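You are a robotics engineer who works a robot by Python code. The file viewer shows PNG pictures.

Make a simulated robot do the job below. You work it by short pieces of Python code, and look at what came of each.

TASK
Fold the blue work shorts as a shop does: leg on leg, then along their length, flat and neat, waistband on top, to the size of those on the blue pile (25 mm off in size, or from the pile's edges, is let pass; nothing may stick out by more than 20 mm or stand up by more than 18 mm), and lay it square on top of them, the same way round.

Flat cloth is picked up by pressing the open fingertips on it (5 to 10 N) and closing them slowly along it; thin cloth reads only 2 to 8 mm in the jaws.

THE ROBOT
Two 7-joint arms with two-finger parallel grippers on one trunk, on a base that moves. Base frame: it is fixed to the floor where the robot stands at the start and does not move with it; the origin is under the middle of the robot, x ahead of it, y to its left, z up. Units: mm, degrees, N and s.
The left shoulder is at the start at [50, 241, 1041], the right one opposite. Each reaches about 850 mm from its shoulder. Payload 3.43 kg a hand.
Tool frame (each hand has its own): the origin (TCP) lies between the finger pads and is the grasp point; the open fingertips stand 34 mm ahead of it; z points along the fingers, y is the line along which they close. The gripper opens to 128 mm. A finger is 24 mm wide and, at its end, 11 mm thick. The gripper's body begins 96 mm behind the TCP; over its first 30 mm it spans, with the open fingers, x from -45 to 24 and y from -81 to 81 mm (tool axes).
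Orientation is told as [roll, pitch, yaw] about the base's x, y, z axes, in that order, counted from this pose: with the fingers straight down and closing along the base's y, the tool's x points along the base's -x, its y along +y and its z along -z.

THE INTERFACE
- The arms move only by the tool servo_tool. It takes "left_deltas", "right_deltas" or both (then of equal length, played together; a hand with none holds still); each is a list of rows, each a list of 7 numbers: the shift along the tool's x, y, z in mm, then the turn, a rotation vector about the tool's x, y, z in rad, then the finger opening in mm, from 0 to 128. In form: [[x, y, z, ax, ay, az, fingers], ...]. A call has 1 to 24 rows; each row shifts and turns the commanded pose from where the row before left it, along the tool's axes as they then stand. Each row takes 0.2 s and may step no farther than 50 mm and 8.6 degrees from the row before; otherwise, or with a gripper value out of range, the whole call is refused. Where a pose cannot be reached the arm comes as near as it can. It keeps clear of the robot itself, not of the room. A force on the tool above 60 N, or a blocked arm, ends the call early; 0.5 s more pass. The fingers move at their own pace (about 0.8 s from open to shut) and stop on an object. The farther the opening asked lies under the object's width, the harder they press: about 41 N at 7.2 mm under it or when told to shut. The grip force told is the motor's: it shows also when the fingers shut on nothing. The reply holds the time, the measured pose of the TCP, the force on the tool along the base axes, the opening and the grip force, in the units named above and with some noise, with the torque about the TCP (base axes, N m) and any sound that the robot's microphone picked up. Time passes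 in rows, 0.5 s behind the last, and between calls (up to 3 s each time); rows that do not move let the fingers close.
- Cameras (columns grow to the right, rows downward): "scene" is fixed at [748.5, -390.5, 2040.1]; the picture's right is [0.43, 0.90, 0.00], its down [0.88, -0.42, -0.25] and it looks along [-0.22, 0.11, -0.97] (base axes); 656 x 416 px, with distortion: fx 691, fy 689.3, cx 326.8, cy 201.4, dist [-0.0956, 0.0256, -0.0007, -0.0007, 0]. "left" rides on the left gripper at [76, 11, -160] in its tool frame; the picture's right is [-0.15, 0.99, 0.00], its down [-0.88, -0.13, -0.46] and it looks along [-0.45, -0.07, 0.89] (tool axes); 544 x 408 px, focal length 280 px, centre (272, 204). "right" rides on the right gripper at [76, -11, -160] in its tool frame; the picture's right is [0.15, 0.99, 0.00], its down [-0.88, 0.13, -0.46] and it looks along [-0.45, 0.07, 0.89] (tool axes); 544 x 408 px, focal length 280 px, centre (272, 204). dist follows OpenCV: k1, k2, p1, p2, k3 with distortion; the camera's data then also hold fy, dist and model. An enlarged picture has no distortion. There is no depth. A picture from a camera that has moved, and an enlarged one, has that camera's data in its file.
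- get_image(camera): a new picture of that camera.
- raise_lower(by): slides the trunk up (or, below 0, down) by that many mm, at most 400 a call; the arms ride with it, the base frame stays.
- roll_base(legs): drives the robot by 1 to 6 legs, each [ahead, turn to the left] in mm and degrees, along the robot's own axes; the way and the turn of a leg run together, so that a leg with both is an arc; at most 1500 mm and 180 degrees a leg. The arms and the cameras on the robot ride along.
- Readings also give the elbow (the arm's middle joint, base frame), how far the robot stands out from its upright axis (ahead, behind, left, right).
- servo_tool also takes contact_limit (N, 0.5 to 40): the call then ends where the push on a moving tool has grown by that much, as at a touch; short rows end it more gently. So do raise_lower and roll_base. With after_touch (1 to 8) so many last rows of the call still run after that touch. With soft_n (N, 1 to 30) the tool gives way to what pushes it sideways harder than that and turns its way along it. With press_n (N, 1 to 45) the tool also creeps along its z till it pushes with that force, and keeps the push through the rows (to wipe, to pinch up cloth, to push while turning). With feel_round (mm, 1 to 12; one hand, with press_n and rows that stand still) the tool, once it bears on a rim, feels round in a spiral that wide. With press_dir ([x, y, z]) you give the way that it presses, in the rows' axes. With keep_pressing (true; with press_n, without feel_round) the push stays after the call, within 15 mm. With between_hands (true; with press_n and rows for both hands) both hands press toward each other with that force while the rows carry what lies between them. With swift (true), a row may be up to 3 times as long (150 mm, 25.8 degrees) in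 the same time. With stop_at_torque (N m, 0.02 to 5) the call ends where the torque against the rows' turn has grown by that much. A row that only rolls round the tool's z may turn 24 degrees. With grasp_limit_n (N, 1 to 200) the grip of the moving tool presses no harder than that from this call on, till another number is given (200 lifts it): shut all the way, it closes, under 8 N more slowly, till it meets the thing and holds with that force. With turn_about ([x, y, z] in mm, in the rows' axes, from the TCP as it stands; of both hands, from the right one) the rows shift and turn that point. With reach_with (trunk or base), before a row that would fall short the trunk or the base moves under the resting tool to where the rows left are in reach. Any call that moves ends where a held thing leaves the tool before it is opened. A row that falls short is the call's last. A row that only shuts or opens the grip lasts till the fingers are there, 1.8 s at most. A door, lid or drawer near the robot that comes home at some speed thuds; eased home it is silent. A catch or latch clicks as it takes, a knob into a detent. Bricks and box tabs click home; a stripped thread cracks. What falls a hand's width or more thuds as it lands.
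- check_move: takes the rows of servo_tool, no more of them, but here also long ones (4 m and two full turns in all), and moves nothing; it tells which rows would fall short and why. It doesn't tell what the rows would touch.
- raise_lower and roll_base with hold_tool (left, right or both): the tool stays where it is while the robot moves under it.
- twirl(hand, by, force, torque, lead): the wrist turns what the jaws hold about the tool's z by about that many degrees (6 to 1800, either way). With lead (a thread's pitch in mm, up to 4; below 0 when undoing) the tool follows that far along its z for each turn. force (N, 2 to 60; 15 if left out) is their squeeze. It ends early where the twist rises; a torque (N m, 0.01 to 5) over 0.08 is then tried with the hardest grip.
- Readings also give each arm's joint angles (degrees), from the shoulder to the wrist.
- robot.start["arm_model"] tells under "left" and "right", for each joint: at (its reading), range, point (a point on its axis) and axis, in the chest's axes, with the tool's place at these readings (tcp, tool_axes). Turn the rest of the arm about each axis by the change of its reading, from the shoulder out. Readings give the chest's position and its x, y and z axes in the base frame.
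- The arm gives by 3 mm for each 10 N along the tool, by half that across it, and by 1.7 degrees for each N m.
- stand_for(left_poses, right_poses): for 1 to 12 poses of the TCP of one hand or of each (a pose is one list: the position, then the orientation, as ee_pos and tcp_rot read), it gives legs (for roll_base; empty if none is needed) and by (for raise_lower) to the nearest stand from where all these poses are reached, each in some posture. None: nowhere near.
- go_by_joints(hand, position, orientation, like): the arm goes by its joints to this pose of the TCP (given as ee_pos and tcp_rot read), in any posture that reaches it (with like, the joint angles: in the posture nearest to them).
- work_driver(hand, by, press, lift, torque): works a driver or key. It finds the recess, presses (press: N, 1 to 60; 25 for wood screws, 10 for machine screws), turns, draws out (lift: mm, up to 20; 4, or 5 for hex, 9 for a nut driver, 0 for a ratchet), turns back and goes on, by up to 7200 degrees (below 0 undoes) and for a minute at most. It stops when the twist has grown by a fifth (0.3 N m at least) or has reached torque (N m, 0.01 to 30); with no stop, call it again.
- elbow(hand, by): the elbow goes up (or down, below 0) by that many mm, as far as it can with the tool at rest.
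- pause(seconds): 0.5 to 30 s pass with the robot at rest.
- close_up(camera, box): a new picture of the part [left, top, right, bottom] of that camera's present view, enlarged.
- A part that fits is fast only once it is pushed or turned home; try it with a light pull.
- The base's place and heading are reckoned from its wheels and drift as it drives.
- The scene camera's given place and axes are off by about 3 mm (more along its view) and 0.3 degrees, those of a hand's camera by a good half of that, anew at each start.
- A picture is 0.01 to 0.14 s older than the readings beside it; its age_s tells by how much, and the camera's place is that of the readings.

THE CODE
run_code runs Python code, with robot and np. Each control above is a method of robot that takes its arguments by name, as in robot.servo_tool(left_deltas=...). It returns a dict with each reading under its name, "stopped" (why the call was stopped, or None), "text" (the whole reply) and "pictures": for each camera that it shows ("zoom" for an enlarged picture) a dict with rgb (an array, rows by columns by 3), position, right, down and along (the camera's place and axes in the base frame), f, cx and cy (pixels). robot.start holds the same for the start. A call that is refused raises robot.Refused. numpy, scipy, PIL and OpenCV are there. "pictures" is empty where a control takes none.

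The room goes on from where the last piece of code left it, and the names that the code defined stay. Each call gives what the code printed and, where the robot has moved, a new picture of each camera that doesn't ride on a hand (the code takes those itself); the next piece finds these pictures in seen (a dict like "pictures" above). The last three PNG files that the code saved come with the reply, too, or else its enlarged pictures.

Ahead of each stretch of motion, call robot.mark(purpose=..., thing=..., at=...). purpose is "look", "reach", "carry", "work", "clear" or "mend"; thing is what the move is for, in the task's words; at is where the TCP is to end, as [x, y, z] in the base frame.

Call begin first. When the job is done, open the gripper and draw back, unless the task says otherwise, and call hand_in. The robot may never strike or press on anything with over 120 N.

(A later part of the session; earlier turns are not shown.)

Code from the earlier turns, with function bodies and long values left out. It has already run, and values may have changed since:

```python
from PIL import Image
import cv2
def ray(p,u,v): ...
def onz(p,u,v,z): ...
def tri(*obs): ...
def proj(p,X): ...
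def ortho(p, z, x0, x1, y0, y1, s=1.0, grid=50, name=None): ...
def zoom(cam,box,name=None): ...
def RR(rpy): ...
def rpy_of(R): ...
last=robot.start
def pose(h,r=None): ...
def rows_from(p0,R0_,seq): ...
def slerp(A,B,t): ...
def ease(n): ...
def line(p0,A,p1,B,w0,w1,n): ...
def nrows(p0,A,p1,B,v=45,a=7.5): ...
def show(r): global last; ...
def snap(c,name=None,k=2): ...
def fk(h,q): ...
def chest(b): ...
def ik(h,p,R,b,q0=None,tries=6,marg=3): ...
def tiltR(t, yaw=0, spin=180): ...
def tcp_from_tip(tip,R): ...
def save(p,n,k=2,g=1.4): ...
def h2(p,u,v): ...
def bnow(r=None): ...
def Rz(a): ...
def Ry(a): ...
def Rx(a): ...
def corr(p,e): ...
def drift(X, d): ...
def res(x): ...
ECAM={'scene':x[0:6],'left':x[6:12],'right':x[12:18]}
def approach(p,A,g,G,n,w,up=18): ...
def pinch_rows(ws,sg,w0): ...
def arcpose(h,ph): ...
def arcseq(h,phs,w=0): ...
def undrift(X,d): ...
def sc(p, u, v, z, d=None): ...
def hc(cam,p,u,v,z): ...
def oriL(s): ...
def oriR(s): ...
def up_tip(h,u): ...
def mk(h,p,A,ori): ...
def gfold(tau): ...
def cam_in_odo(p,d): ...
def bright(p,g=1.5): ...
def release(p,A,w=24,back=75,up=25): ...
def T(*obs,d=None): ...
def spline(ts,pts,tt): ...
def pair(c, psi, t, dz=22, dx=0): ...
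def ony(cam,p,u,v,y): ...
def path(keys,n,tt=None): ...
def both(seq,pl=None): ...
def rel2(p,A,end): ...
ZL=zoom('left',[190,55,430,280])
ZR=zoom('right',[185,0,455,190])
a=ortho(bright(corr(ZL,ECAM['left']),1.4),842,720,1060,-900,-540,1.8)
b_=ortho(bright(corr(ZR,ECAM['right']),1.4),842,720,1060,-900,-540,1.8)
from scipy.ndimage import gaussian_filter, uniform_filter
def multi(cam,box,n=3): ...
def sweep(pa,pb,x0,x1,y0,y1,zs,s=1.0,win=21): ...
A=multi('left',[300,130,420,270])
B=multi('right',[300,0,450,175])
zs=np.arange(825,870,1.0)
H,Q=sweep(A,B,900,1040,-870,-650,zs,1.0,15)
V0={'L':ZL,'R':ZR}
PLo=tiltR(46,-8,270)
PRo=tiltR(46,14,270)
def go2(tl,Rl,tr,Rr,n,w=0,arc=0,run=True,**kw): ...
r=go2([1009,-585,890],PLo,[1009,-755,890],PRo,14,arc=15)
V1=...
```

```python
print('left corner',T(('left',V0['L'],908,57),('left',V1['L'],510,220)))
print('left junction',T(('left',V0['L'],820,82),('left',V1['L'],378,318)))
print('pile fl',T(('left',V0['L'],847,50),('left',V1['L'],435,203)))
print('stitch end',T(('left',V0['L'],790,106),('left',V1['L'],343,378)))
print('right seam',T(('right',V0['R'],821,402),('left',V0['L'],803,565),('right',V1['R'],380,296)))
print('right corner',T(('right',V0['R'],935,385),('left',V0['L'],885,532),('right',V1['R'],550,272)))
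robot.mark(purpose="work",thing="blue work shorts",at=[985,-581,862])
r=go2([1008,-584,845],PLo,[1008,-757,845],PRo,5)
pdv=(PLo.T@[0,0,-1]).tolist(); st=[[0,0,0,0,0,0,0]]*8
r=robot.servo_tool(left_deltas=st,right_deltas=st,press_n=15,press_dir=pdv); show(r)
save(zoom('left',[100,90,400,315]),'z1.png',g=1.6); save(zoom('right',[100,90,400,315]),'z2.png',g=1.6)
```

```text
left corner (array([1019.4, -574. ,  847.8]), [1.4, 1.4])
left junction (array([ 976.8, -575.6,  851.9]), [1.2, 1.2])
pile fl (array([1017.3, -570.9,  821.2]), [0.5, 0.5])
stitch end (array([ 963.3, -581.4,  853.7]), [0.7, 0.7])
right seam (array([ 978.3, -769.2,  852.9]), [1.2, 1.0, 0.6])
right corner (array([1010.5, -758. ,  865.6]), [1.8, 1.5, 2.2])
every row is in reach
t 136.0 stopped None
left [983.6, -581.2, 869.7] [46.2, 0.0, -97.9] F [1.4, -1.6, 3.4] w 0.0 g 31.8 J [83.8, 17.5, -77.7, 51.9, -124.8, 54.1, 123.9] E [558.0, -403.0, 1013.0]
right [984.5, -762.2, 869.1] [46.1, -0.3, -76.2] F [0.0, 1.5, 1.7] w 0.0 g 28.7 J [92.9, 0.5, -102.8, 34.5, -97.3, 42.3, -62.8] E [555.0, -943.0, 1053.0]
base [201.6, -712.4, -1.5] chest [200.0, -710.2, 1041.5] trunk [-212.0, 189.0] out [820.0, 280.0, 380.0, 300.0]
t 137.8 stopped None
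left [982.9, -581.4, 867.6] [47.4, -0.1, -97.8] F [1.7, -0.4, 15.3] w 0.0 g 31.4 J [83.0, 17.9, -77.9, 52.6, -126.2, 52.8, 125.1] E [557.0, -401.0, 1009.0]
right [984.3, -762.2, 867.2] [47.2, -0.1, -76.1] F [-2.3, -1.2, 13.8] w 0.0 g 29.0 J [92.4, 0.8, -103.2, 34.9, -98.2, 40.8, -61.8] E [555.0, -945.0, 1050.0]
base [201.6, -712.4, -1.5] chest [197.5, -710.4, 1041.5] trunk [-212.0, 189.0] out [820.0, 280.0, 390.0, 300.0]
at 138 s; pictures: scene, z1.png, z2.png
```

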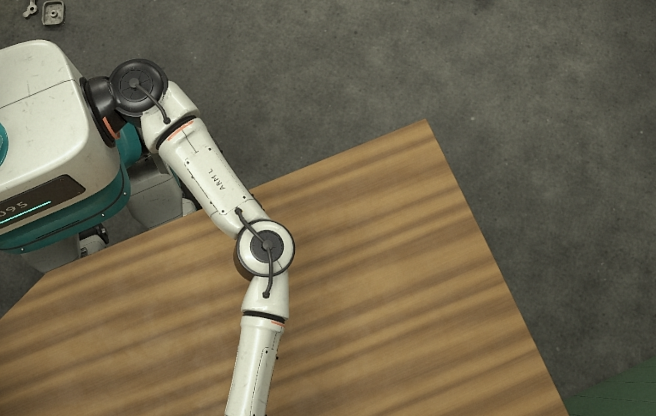

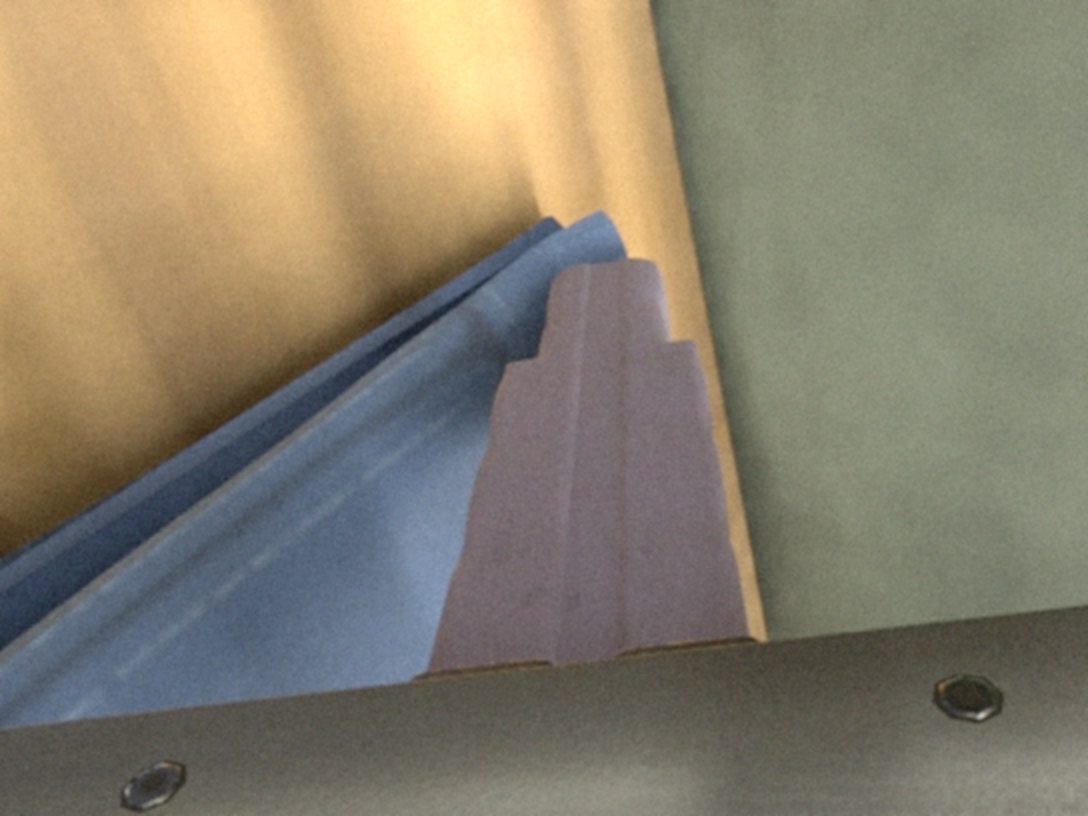

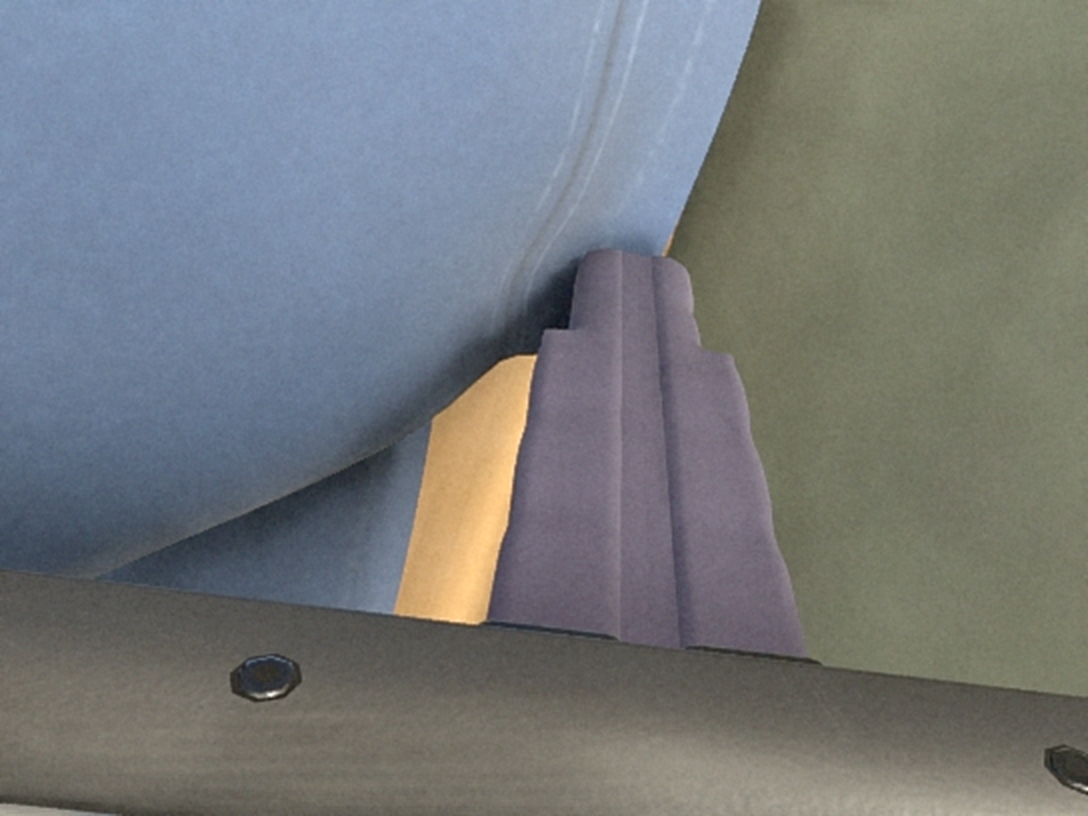

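```python
robot.mark(purpose="clear",thing="blue work shorts",at=[985,-581,912])
r=go2([1009,-585,895],PLo,[1009,-755,895],PRo,5)
V2={'L':zoom('left',[100,90,400,315]),'R':zoom('right',[100,90,400,315])}; save(V2['L'],'z1.png',g=1.6); save(V2['R'],'z2.png',g=1.6)
```

```text
every row is in reach
t 140.0 stopped None
left [986.9, -581.4, 906.7] [44.9, 0.0, -98.2] F [1.8, -2.0, -0.4] w 0.0 g 32.0 J [87.6, 15.5, -75.8, 48.0, -121.2, 58.0, 119.1] E [561.0, -413.0, 1034.0]
right [986.7, -761.4, 906.7] [44.7, 0.0, -75.7] F [0.8, -0.2, -1.5] w 0.0 g 28.9 J [95.5, -2.2, -99.0, 28.0, -92.7, 47.6, -70.7] E [553.0, -928.0, 1068.0]
base [201.6, -712.4, -1.5] chest [200.3, -710.2, 1041.4] trunk [-212.0, 189.0] out [820.0, 280.0, 370.0, 290.0]
at 140 s; pictures: scene, z1.png, z2.png
```

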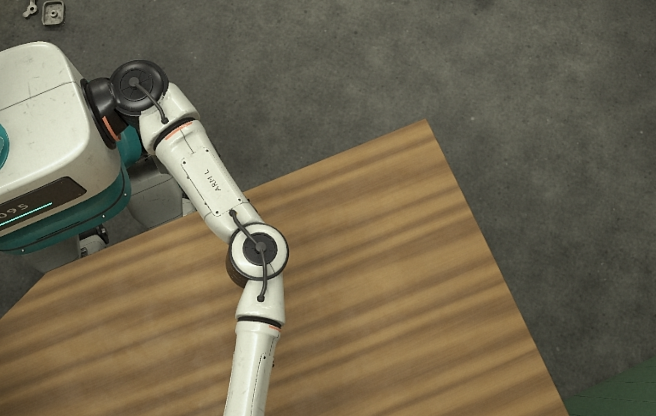

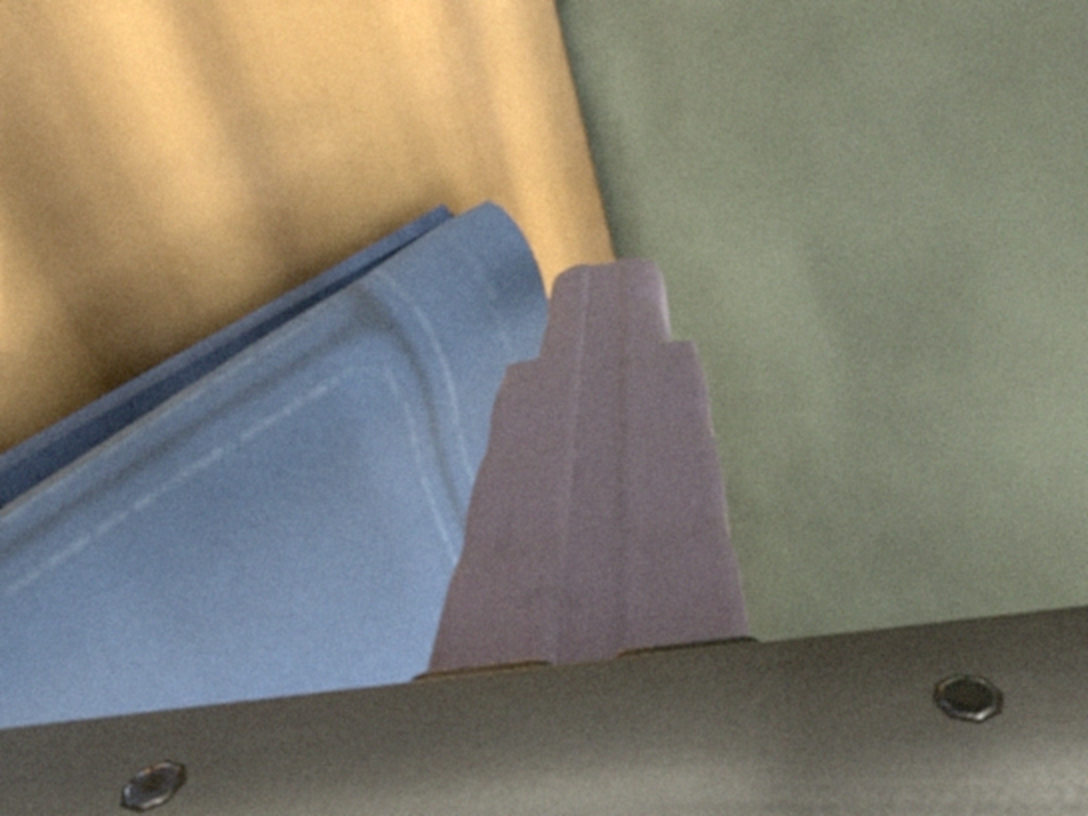

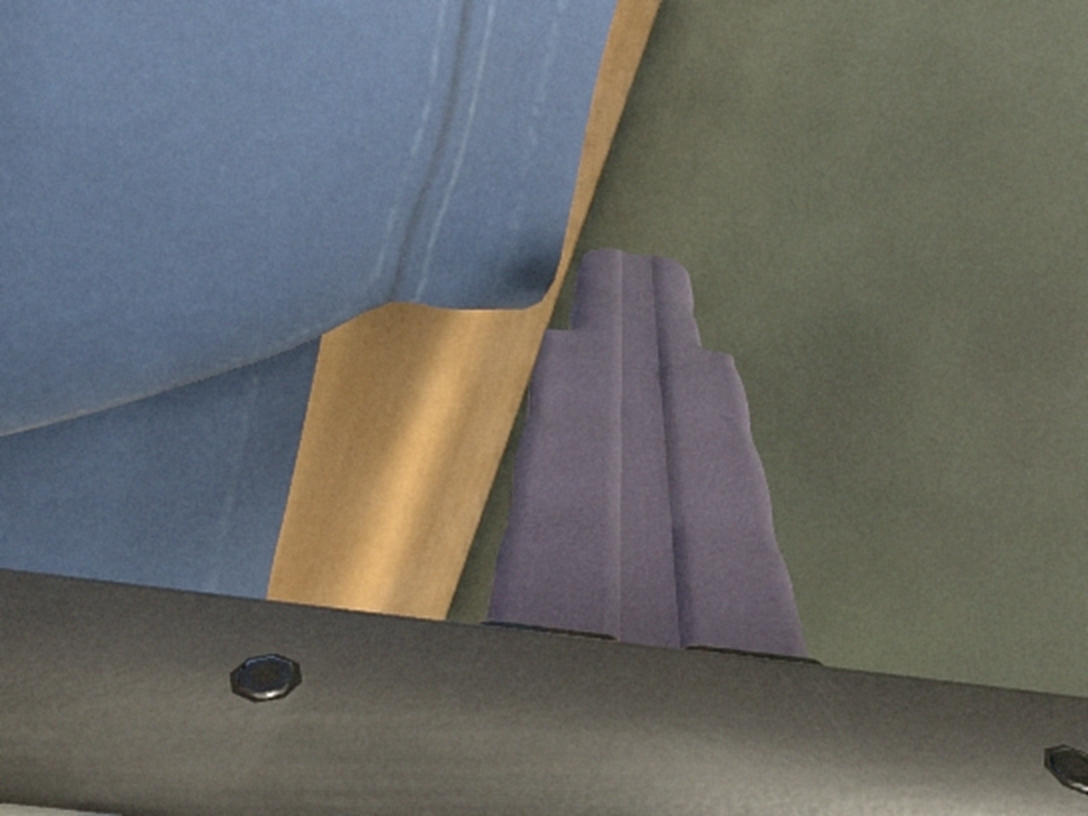

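```python
def onx(cam,p,u,v,x):
    p_,u,v=h2(p,u,v); o,d=ray(corr(p_,ECAM[cam]),u,v); return (o+d*(x-o[0])/d[0]).round(1)
for nm,V,pts in (('before',V1,[(551,265),(380,296),(556,220),(572,110)]),('after',V2,[(557,268),(396,302),(567,220),(590,110)])):
    print(nm,[onx('right',V['R'],u,v,x).tolist() for (u,v),x in zip(pts,(1016,978,1016,1017))])
print('band line',onx('right',V1['R'],432,10,979),onx('right',V2['R'],466,10,979))
print('before L',onx('left',V1['L'],535,240,1019),onx('left',V1['L'],378,318,977),'after',onx('left',V2['L'],520,232,1019),onx('left',V2['L'],365,312,977))
```

```text
before [[1016.0, -755.5, 861.0], [978.0, -768.6, 853.1], [1016.0, -745.7, 858.6], [1017.0, -721.9, 852.8]]
after [[1016.0, -755.9, 855.8], [978.0, -768.6, 852.2], [1016.0, -745.1, 854.3], [1017.0, -721.1, 850.0]]
band line [ 979.  -712.   845.8] [ 979.  -711.   848.3]
before L [1019.  -577.7  853.4] [ 977.  -575.5  849.6] after [1019.  -575.4  844.3] [ 977.  -573.5  842.3]
at 140 s; pictures: none, as the robot has not moved
```

```python
RV=tiltR(75,0,360); LB=tiltR(35,-15,255)
robot.mark(purpose="clear",thing="blue work shorts",at=[680,-715,892])
r=go2([715,-490,950],LB,[712,-715,883],RV,22,w=0,arc=55)
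if r:
    R10=snap('right'); L10=snap('left'); print(R10['position'])
    save(R10,'r1.png',g=1.6); save(L10,'l1.png',g=1.5)
```

```text
every row is in reach
t 144.9 stopped None
left [696.9, -484.4, 978.6] [33.8, 8.4, -117.7] F [2.2, -2.1, 1.1] w 0.0 g 31.7 J [93.6, 61.8, -67.1, 120.2, -99.5, 86.8, 118.7] E [425.0, -210.0, 1058.0]
right [679.3, -713.5, 891.5] [0.2, -75.2, -0.4] F [-0.3, -0.1, -2.8] w 0.0 g 29.6 J [122.0, -10.4, -129.7, 122.5, -141.2, 92.2, -33.1] E [509.0, -888.0, 1189.0]
base [201.6, -712.4, -1.5] chest [200.4, -710.2, 1040.1] trunk [-212.0, 189.0] out [520.0, 280.0, 570.0, 300.0]
[ 504.7 -724.3  859.5]
at 145 s; pictures: scene, r1.png, l1.png
```

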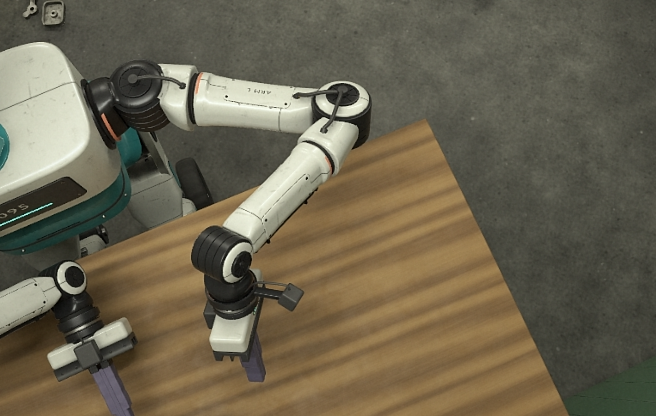

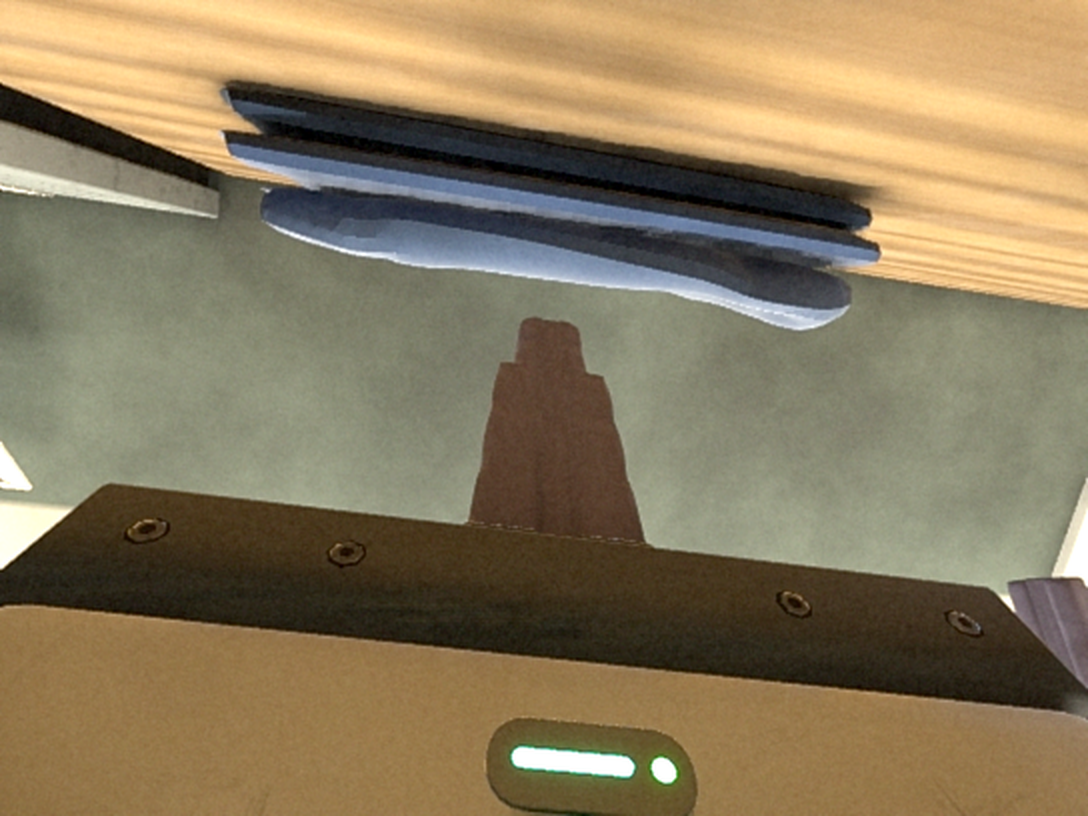

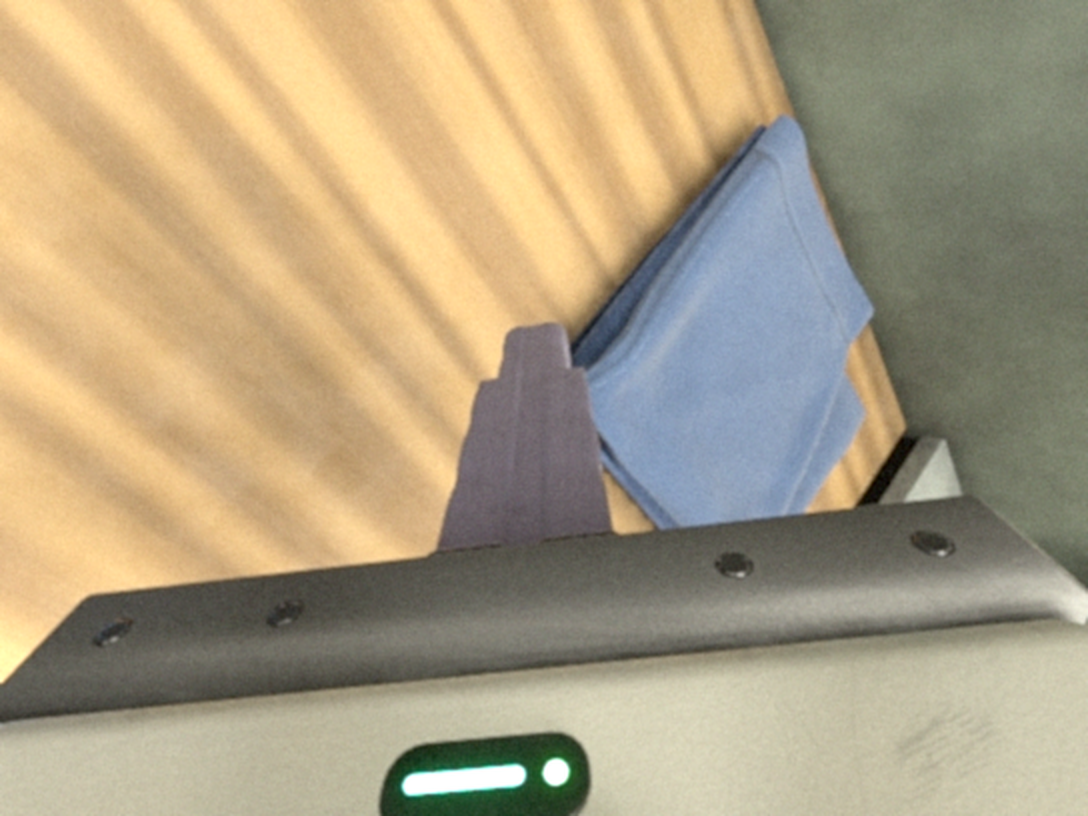

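```python
def front(p,x,y0=-880,y1=-540,z0=790,z1=890,s=3.6):
    ys=np.arange(y1,y0,-1/s); zs=np.arange(z1,z0,-1/s); ZZ,YY=np.meshgrid(zs,ys,indexing='ij')
    uv,_=proj(p,np.stack([np.full(ZZ.size,x),YY.ravel(),ZZ.ravel()],-1)); m=uv.reshape(ZZ.shape+(2,)).astype(np.float32)
    im=np.ascontiguousarray(cv2.remap(p['rgb'],m[...,0],m[...,1],cv2.INTER_CUBIC)); ov=im.copy()
    for z in range(z0,z1,10):
        r_=int(round((z1-z)*s)); cv2.line(ov,(0,r_),(im.shape[1],r_),(255,255,255),1)
    im=cv2.addWeighted(ov,.3,im,.7,0)
    for z in range(z0,z1,10): cv2.putText(im,str(z),(2,int((z1-z)*s)-2),0,0.4,(255,255,0),1)
    for y in range(-850,-540,50): cv2.putText(im,'|'+str(y),(int((y1-y)*s),12),0,0.4,(255,255,0),1)
    return im
ZF=zoom('right',[100,20,455,190])
q=bright(corr(ZF,ECAM['right']),2.0)
Image.fromarray(np.vstack([front(q,750),front(q,785)])).save('o1.png')
save(zoom('left',[280,50,450,270]),'z1.png',g=1.6)
```

```text
at 145 s; pictures: o1.png, z1.png
```

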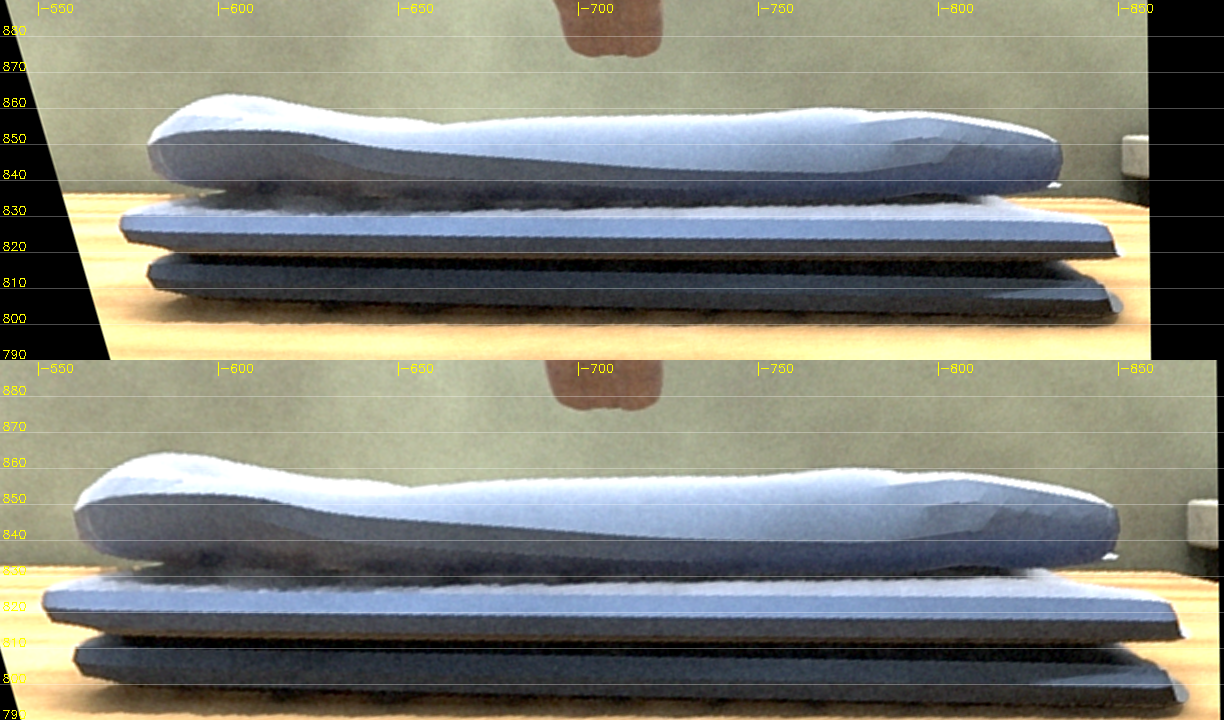

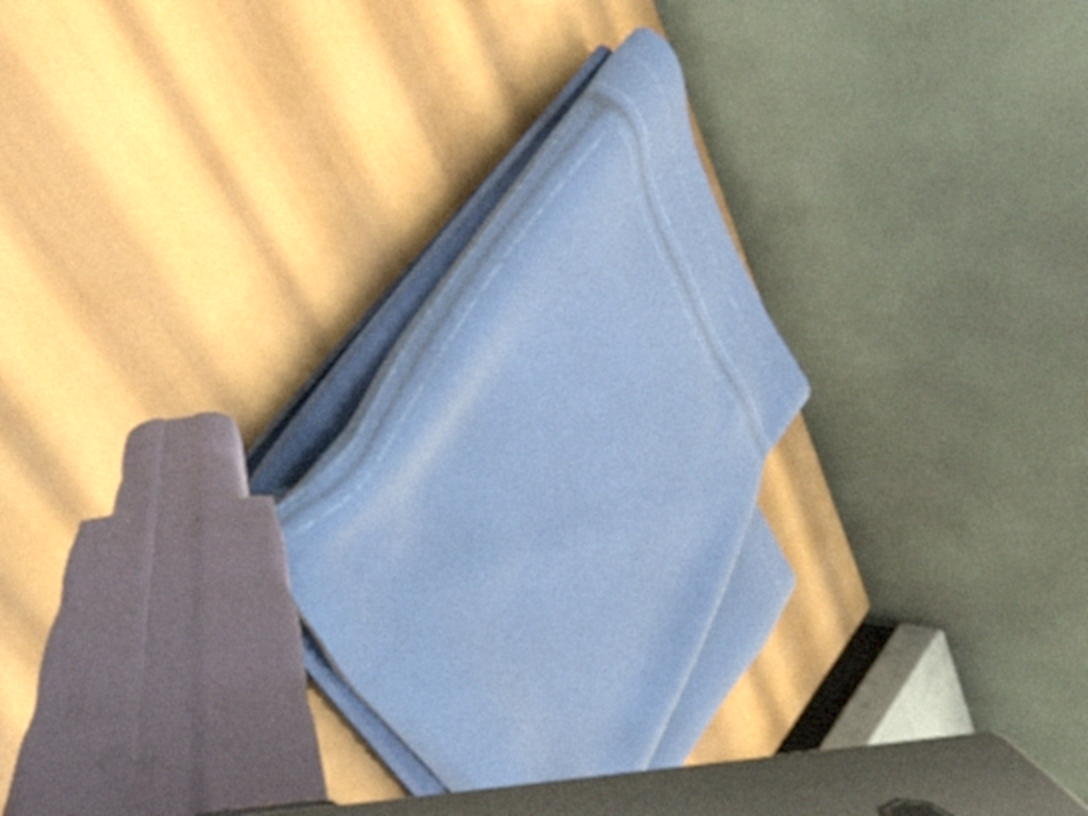

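```python
def go1(h,tip,R,n,w=0,arc=0):
    p,A=pose(h); s=[]
    w0=last[h+'_width']
    for t in ease(n):
        Q=slerp(A,R,t); s.append((tcp_from_tip((p+34*A[:,2])*(1-t)+np.array(tip,float)*t+[0,0,arc*np.sin(np.pi*t)],Q),Q,w))
    rows=rows_from(p,A,s); t=robot.check_move(**{h+'_deltas':rows})['text']; print(t)
    if 'every row' in t:
        r=robot.servo_tool(**{h+'_deltas':rows}); show(r); return r
def pats(h,spots,R,zdown,zup=878,w=0):
    p,A=pose(h); s=[]
    for i,(x,y) in enumerate(spots):
        Ri=R[i] if isinstance(R,list) else R
        zd=zdown[i] if isinstance(zdown,list) else zdown
        if i>0:
            x0,y0=spots[i-1]; s.append((tcp_from_tip([(x+x0)/2,(y+y0)/2,zup+4],Ri),Ri,w)); s.append((tcp_from_tip([x,y,zup],Ri),Ri,w))
        for z in (856,zd+3,zd,zd,858,zup): s.append((tcp_from_tip([x,y,z],Ri),Ri,w))
    rows=rows_from(p,A,s); t=robot.check_move(**{h+'_deltas':rows})['text']; print(t,len(rows))
    if 'every row' in t:
        r=robot.servo_tool(**{h+'_deltas':rows}); show(r); return r
PA=tiltR(28,0,270)
robot.mark(purpose="work",thing="blue work shorts",at=[765,-587,870])
r=go1('left',[782,-587,878],PA,8,arc=12)
r=pats('left',[(782,-587),(828,-585),(880,-584)],PA,840)
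ZF=zoom('right',[100,20,455,190]); q=bright(corr(ZF,ECAM['right']),2.0)
Image.fromarray(np.vstack([front(q,750),front(q,785)])).save('o1.png'); save(snap('left'),'l1.png',g=1.5)
```

```text
every row is in reach
t 146.9 stopped None
left [766.8, -587.3, 908.8] [27.8, 0.0, -89.7] F [0.9, -0.6, 1.5] w 0.0 g 31.7 J [91.0, 33.1, -77.2, 99.6, -112.7, 91.9, 155.2] E [530.0, -324.0, 1049.0]
right [679.7, -713.8, 891.5] [0.5, -75.2, -0.7] F [-0.5, -0.3, -2.7] w 0.0 g 29.2 J [122.0, -10.3, -129.7, 122.5, -141.2, 92.1, -33.1] E [509.0, -888.0, 1189.0]
base [201.6, -712.4, -1.5] chest [200.4, -710.3, 1039.7] trunk [-212.0, 189.0] out [590.0, 280.0, 460.0, 300.0]
every row is in reach 22
t 151.7 stopped None
left [864.0, -584.0, 908.3] [28.0, 0.0, -90.3] F [0.9, -2.6, -0.2] w 0.0 g 31.6 J [91.1, 23.5, -77.1, 72.5, -114.2, 84.5, 138.4] E [551.0, -371.0, 1050.0]
right [679.5, -713.8, 891.6] [0.5, -75.2, -0.7] F [-1.8, 0.2, -1.7] w 0.0 g 28.6 J [121.9, -10.3, -129.8, 122.5, -141.2, 92.1, -33.1] E [509.0, -888.0, 1189.0]
base [201.6, -712.4, -1.5] chest [200.3, -710.2, 1040.4] trunk [-212.0, 189.0] out [690.0, 280.0, 420.0, 300.0]
at 152 s; pictures: scene, o1.png, l1.png
```

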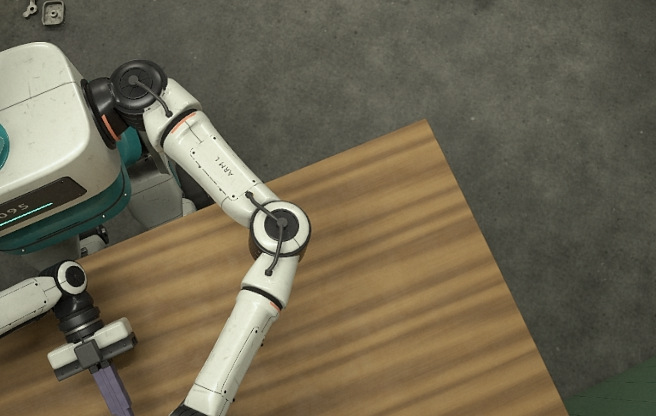

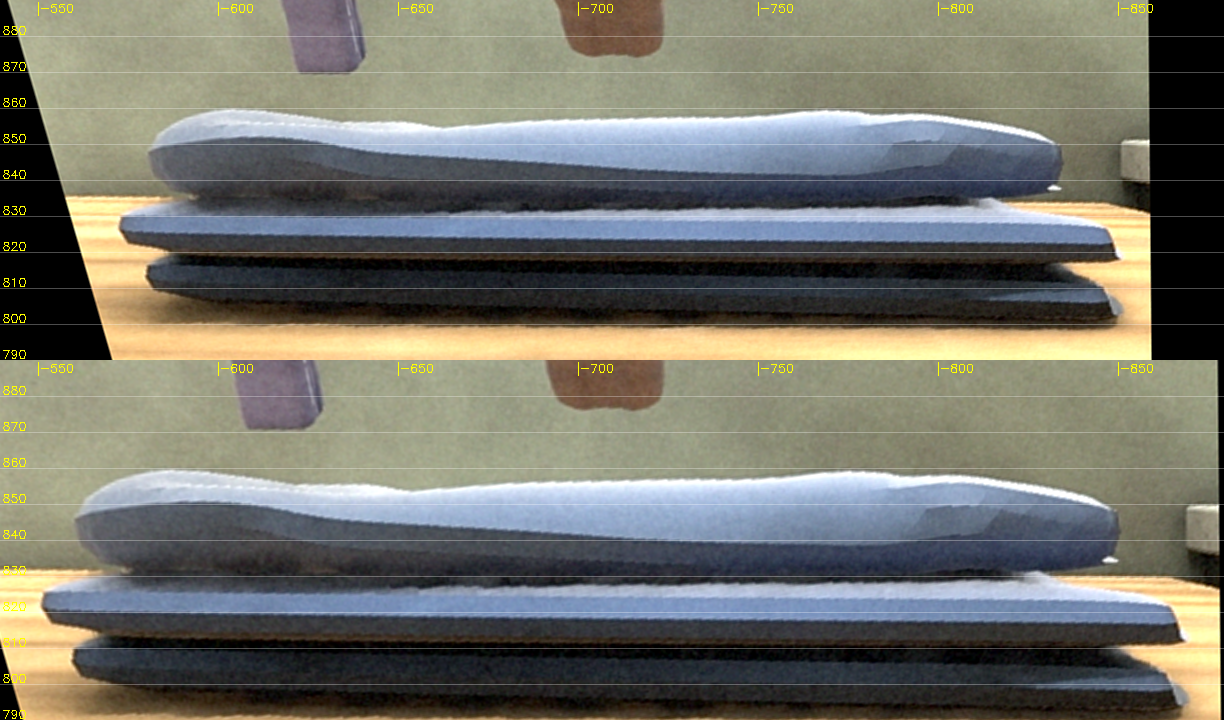

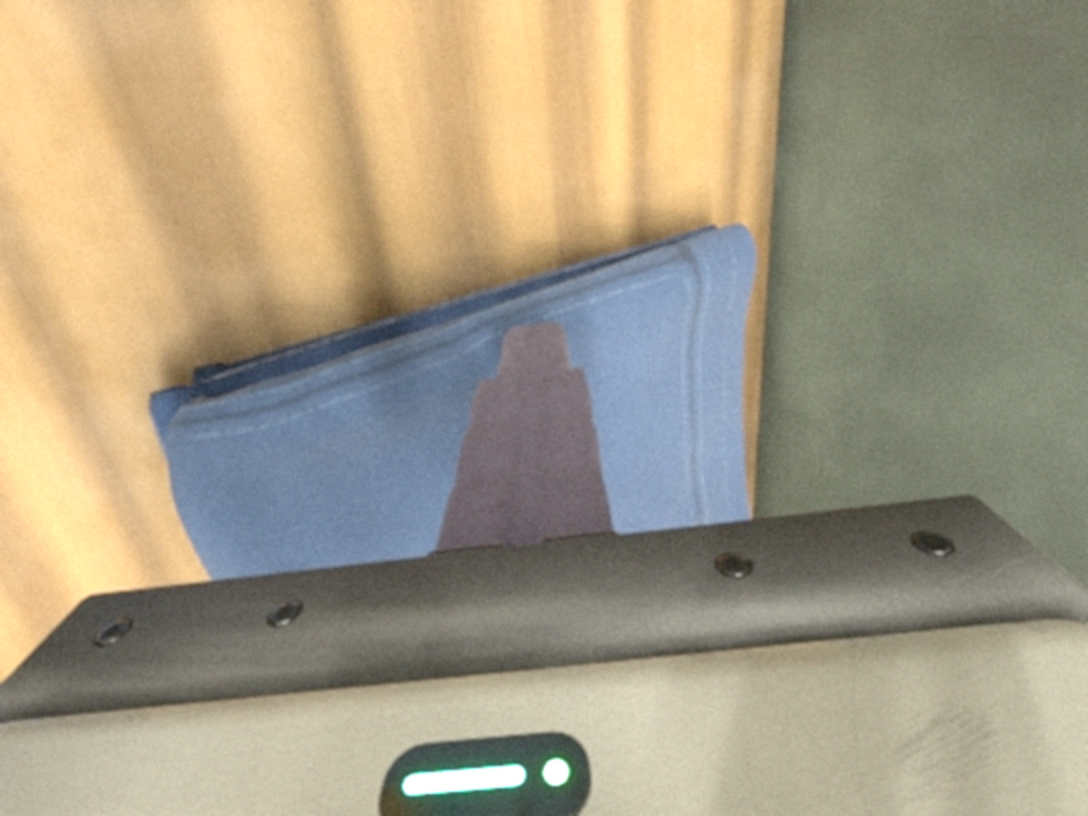

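```python
PV=tiltR(0,0,270)
robot.mark(purpose="work",thing="blue work shorts",at=[806,-581,875])
p,A=pose('left'); s=[]
tip0=p+34*A[:,2]
for t in ease(7):
    Q=slerp(A,PV,t); s.append((tcp_from_tip(tip0*(1-t)+np.array([806,-581,872])*t+[0,0,6*np.sin(np.pi*t)],Q),Q,30*min(1,0.4+t)))
for z in (858,848,843): s.append((tcp_from_tip([806,-581,z],PV),PV,30))
rows=rows_from(p,A,s); t=robot.check_move(left_deltas=rows)['text']; print(t)
if 'every row' in t:
    r=robot.servo_tool(left_deltas=rows); show(r)
    r=robot.servo_tool(left_deltas=[[0,0,0,0,0,0,30]]*8,press_n=20); show(r)
    ZF=zoom('right',[100,20,455,190]); q=bright(corr(ZF,ECAM['right']),2.0)
    Image.fromarray(np.vstack([front(q,750),front(q,785)])).save('o1.png'); save(snap('left'),'l1.png',g=1.5)
```

```text
every row is in reach
t 153.9 stopped None
left [805.3, -581.7, 878.1] [0.4, 0.0, -90.0] F [-0.4, -1.0, 3.7] w 30.0 g 0.2 J [91.1, 15.3, -75.4, 53.1, -98.5, 102.2, 128.4] E [562.0, -415.0, 1052.0]
right [679.5, -713.9, 891.7] [0.5, -75.2, -0.7] F [-1.6, 0.7, -1.6] w 0.0 g 29.5 J [121.9, -10.3, -129.8, 122.5, -141.3, 92.1, -33.1] E [509.0, -888.0, 1189.0]
base [201.6, -712.4, -1.5] chest [200.2, -710.3, 1040.6] trunk [-212.0, 189.0] out [670.0, 280.0, 370.0, 300.0]
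t 155.7 stopped None
left [804.8, -582.1, 873.6] [0.4, -0.4, -90.1] F [0.9, 0.9, 20.0] w 30.0 g 0.0 J [90.5, 15.4, -75.4, 53.1, -98.5, 101.7, 128.2] E [562.0, -414.0, 1048.0]
right [678.5, -714.0, 892.0] [0.5, -75.3, -0.7] F [-1.7, 0.7, -1.7] w 0.0 g 28.4 J [121.9, -10.4, -129.8, 122.5, -141.3, 92.2, -33.0] E [510.0, -888.0, 1189.0]
base [201.6, -712.4, -1.5] chest [199.0, -710.4, 1040.5] trunk [-212.0, 189.0] out [670.0, 280.0, 380.0, 300.0]
at 156 s; pictures: scene, o1.png, l1.png
```

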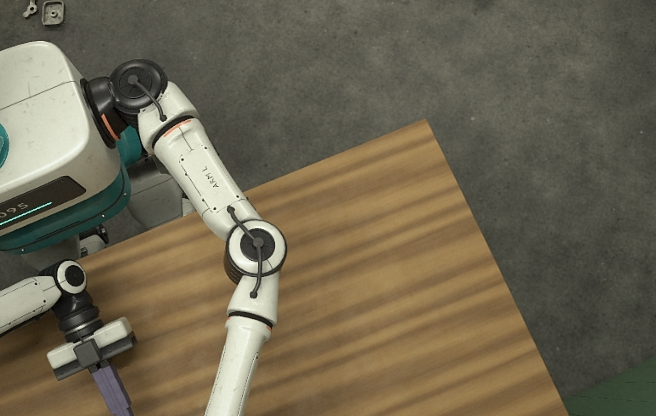

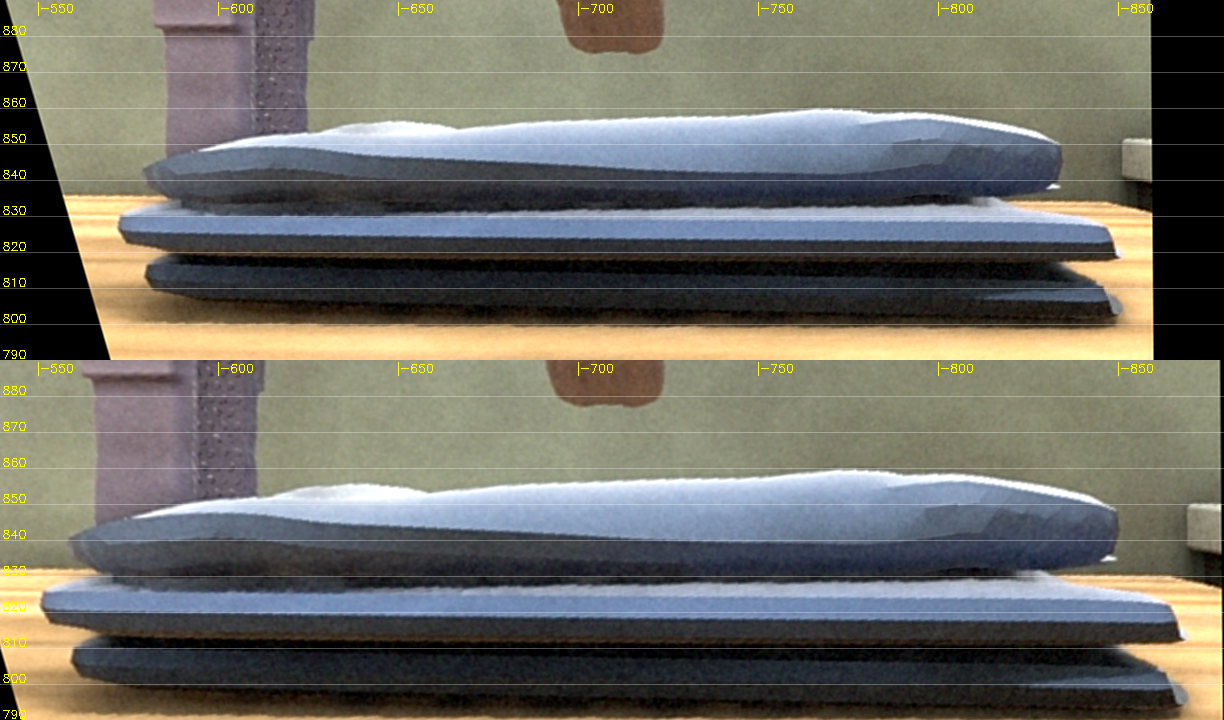

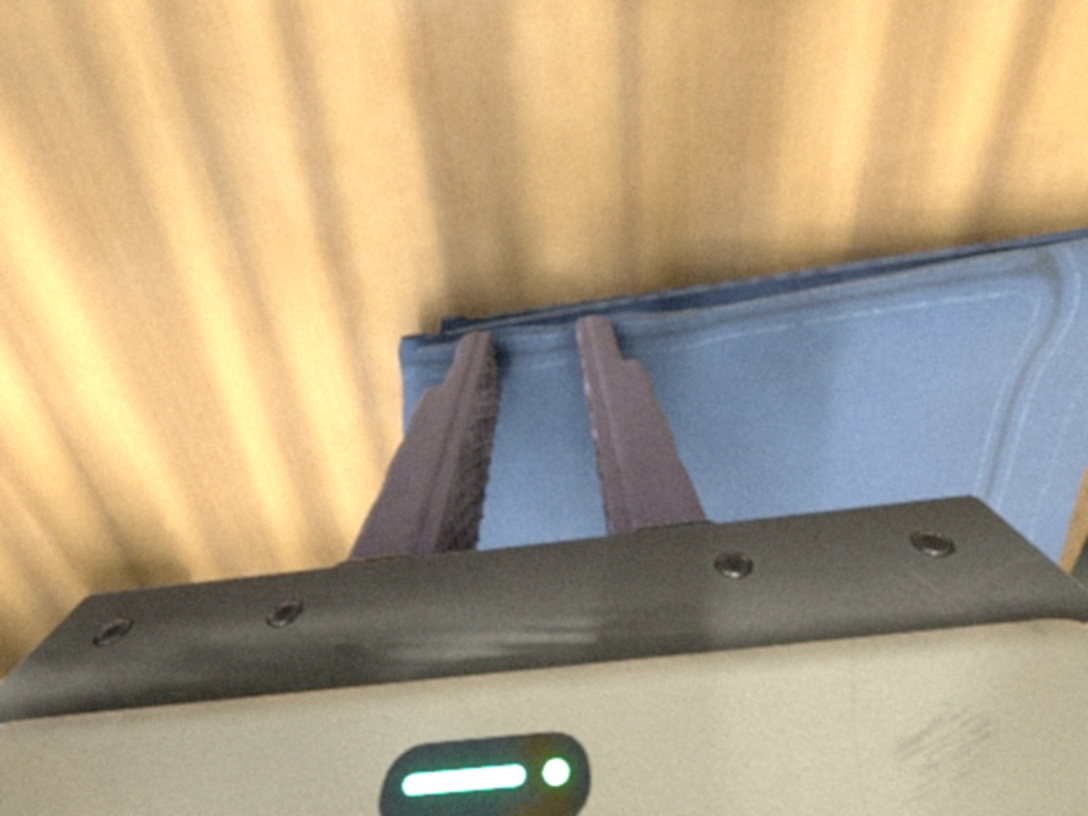

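```python
PC=tiltR(8,0,180)
def hop_press(h,tip,R,w,n=6,F=18,off=9,hold=7,zup=876):
    p,A=pose(h); p=p-[0,0,off]; t0=p+34*A[:,2]; s=[]
    for z in (852,zup-4): s.append((tcp_from_tip([t0[0],t0[1],z],A),A,last[h+'_width']))
    for t in ease(n):
        Q=slerp(A,R,t); s.append((tcp_from_tip([t0[0]*(1-t)+tip[0]*t,t0[1]*(1-t)+tip[1]*t,zup+5*np.sin(np.pi*t)],Q),Q,w))
    for z in (860,tip[2]+4,tip[2]): s.append((tcp_from_tip([tip[0],tip[1],z],R),R,w))
    s=[(a,b,w) for a,b,_ in s]
    rows=rows_from(p,A,s); t=robot.check_move(**{h+'_deltas':rows})['text']; print(t)
    if 'every row' not in t: return None
    robot.mark(purpose="work",thing="blue work shorts",at=s[-1][0].tolist())
    r=robot.servo_tool(**{h+'_deltas':rows})
    if r['stopped']: show(r); return None
    print('  at',r[h+'_ee_pos'],r[h+'_wrist_force'])
    r=robot.servo_tool(**{h+'_deltas':[[0,0,0,0,0,0,w]]*hold},press_n=F,press_dir=(R.T@[0,0,-1]).tolist()); show(r); return r
r=hop_press('left',[768,-618,846],PC,30,n=14)
if r: r=hop_press('left',[765,-698,846],PC,30,n=4)
if r: r=hop_press('left',[767,-780,846],PC,30,n=4)
ZF=zoom('right',[100,20,455,190]); q=bright(corr(ZF,ECAM['right']),2.0)
Image.fromarray(np.vstack([front(q,750),front(q,785)])).save('o1.png'); save(snap('left'),'l1.png',g=1.5)
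```

```text
every row is in reach
  at [763.8, -617.8, 879.6] [0.2, -1.0, 6.1]
t 162.5 stopped None
left [763.3, -617.4, 874.0] [-0.4, 8.4, -179.8] F [-1.2, 1.5, 17.8] w 30.0 g 0.1 J [90.6, 21.4, -78.5, 77.4, -99.3, 97.3, 56.3] E [554.0, -383.0, 1048.0]
right [678.7, -713.8, 892.0] [0.5, -75.2, -0.7] F [-1.8, 1.3, -2.4] w 0.0 g 29.0 J [121.9, -10.4, -129.8, 122.5, -141.3, 92.2, -33.0] E [510.0, -888.0, 1189.0]
base [201.6, -712.4, -1.5] chest [199.3, -710.2, 1040.6] trunk [-212.0, 189.0] out [630.0, 280.0, 400.0, 300.0]
every row is in reach
  at [761.0, -697.9, 880.9] [0.5, 0.2, 2.7]
t 166.2 stopped None
left [760.0, -698.2, 873.4] [0.2, 8.2, -179.9] F [0.7, 1.1, 18.0] w 29.8 g 0.1 J [91.5, 8.8, -79.5, 68.2, -99.6, 96.3, 59.8] E [566.0, -450.0, 1053.0]
right [678.7, -713.7, 892.0] [0.4, -75.2, -0.6] F [-1.9, 0.4, -2.3] w 0.0 g 29.5 J [121.9, -10.4, -129.8, 122.5, -141.3, 92.2, -33.0] E [510.0, -888.0, 1189.0]
base [201.6, -712.4, -1.5] chest [199.2, -710.0, 1040.6] trunk [-212.0, 189.0] out [630.0, 280.0, 340.0, 300.0]
every row is in reach
  at [762.5, -780.0, 881.4] [-0.1, 0.0, 4.7]
t 170.0 stopped None
left [762.8, -778.0, 873.2] [-0.4, 7.7, -179.8] F [-1.4, 5.0, 16.4] w 29.8 g 0.0 J [93.5, -7.7, -81.1, 48.9, -99.7, 94.9, 57.5] E [558.0, -539.0, 1062.0]
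right [678.7, -713.4, 892.1] [0.3, -75.3, -0.5] F [-1.2, 1.0, -2.2] w 0.0 g 29.3 J [121.9, -10.4, -129.8, 122.5, -141.3, 92.2, -33.0] E [509.0, -888.0, 1189.0]
base [201.6, -712.4, -1.5] chest [199.2, -709.7, 1040.6] trunk [-212.0, 189.0] out [640.0, 280.0, 300.0, 300.0]
at 170 s; pictures: scene, o1.png, l1.png
```

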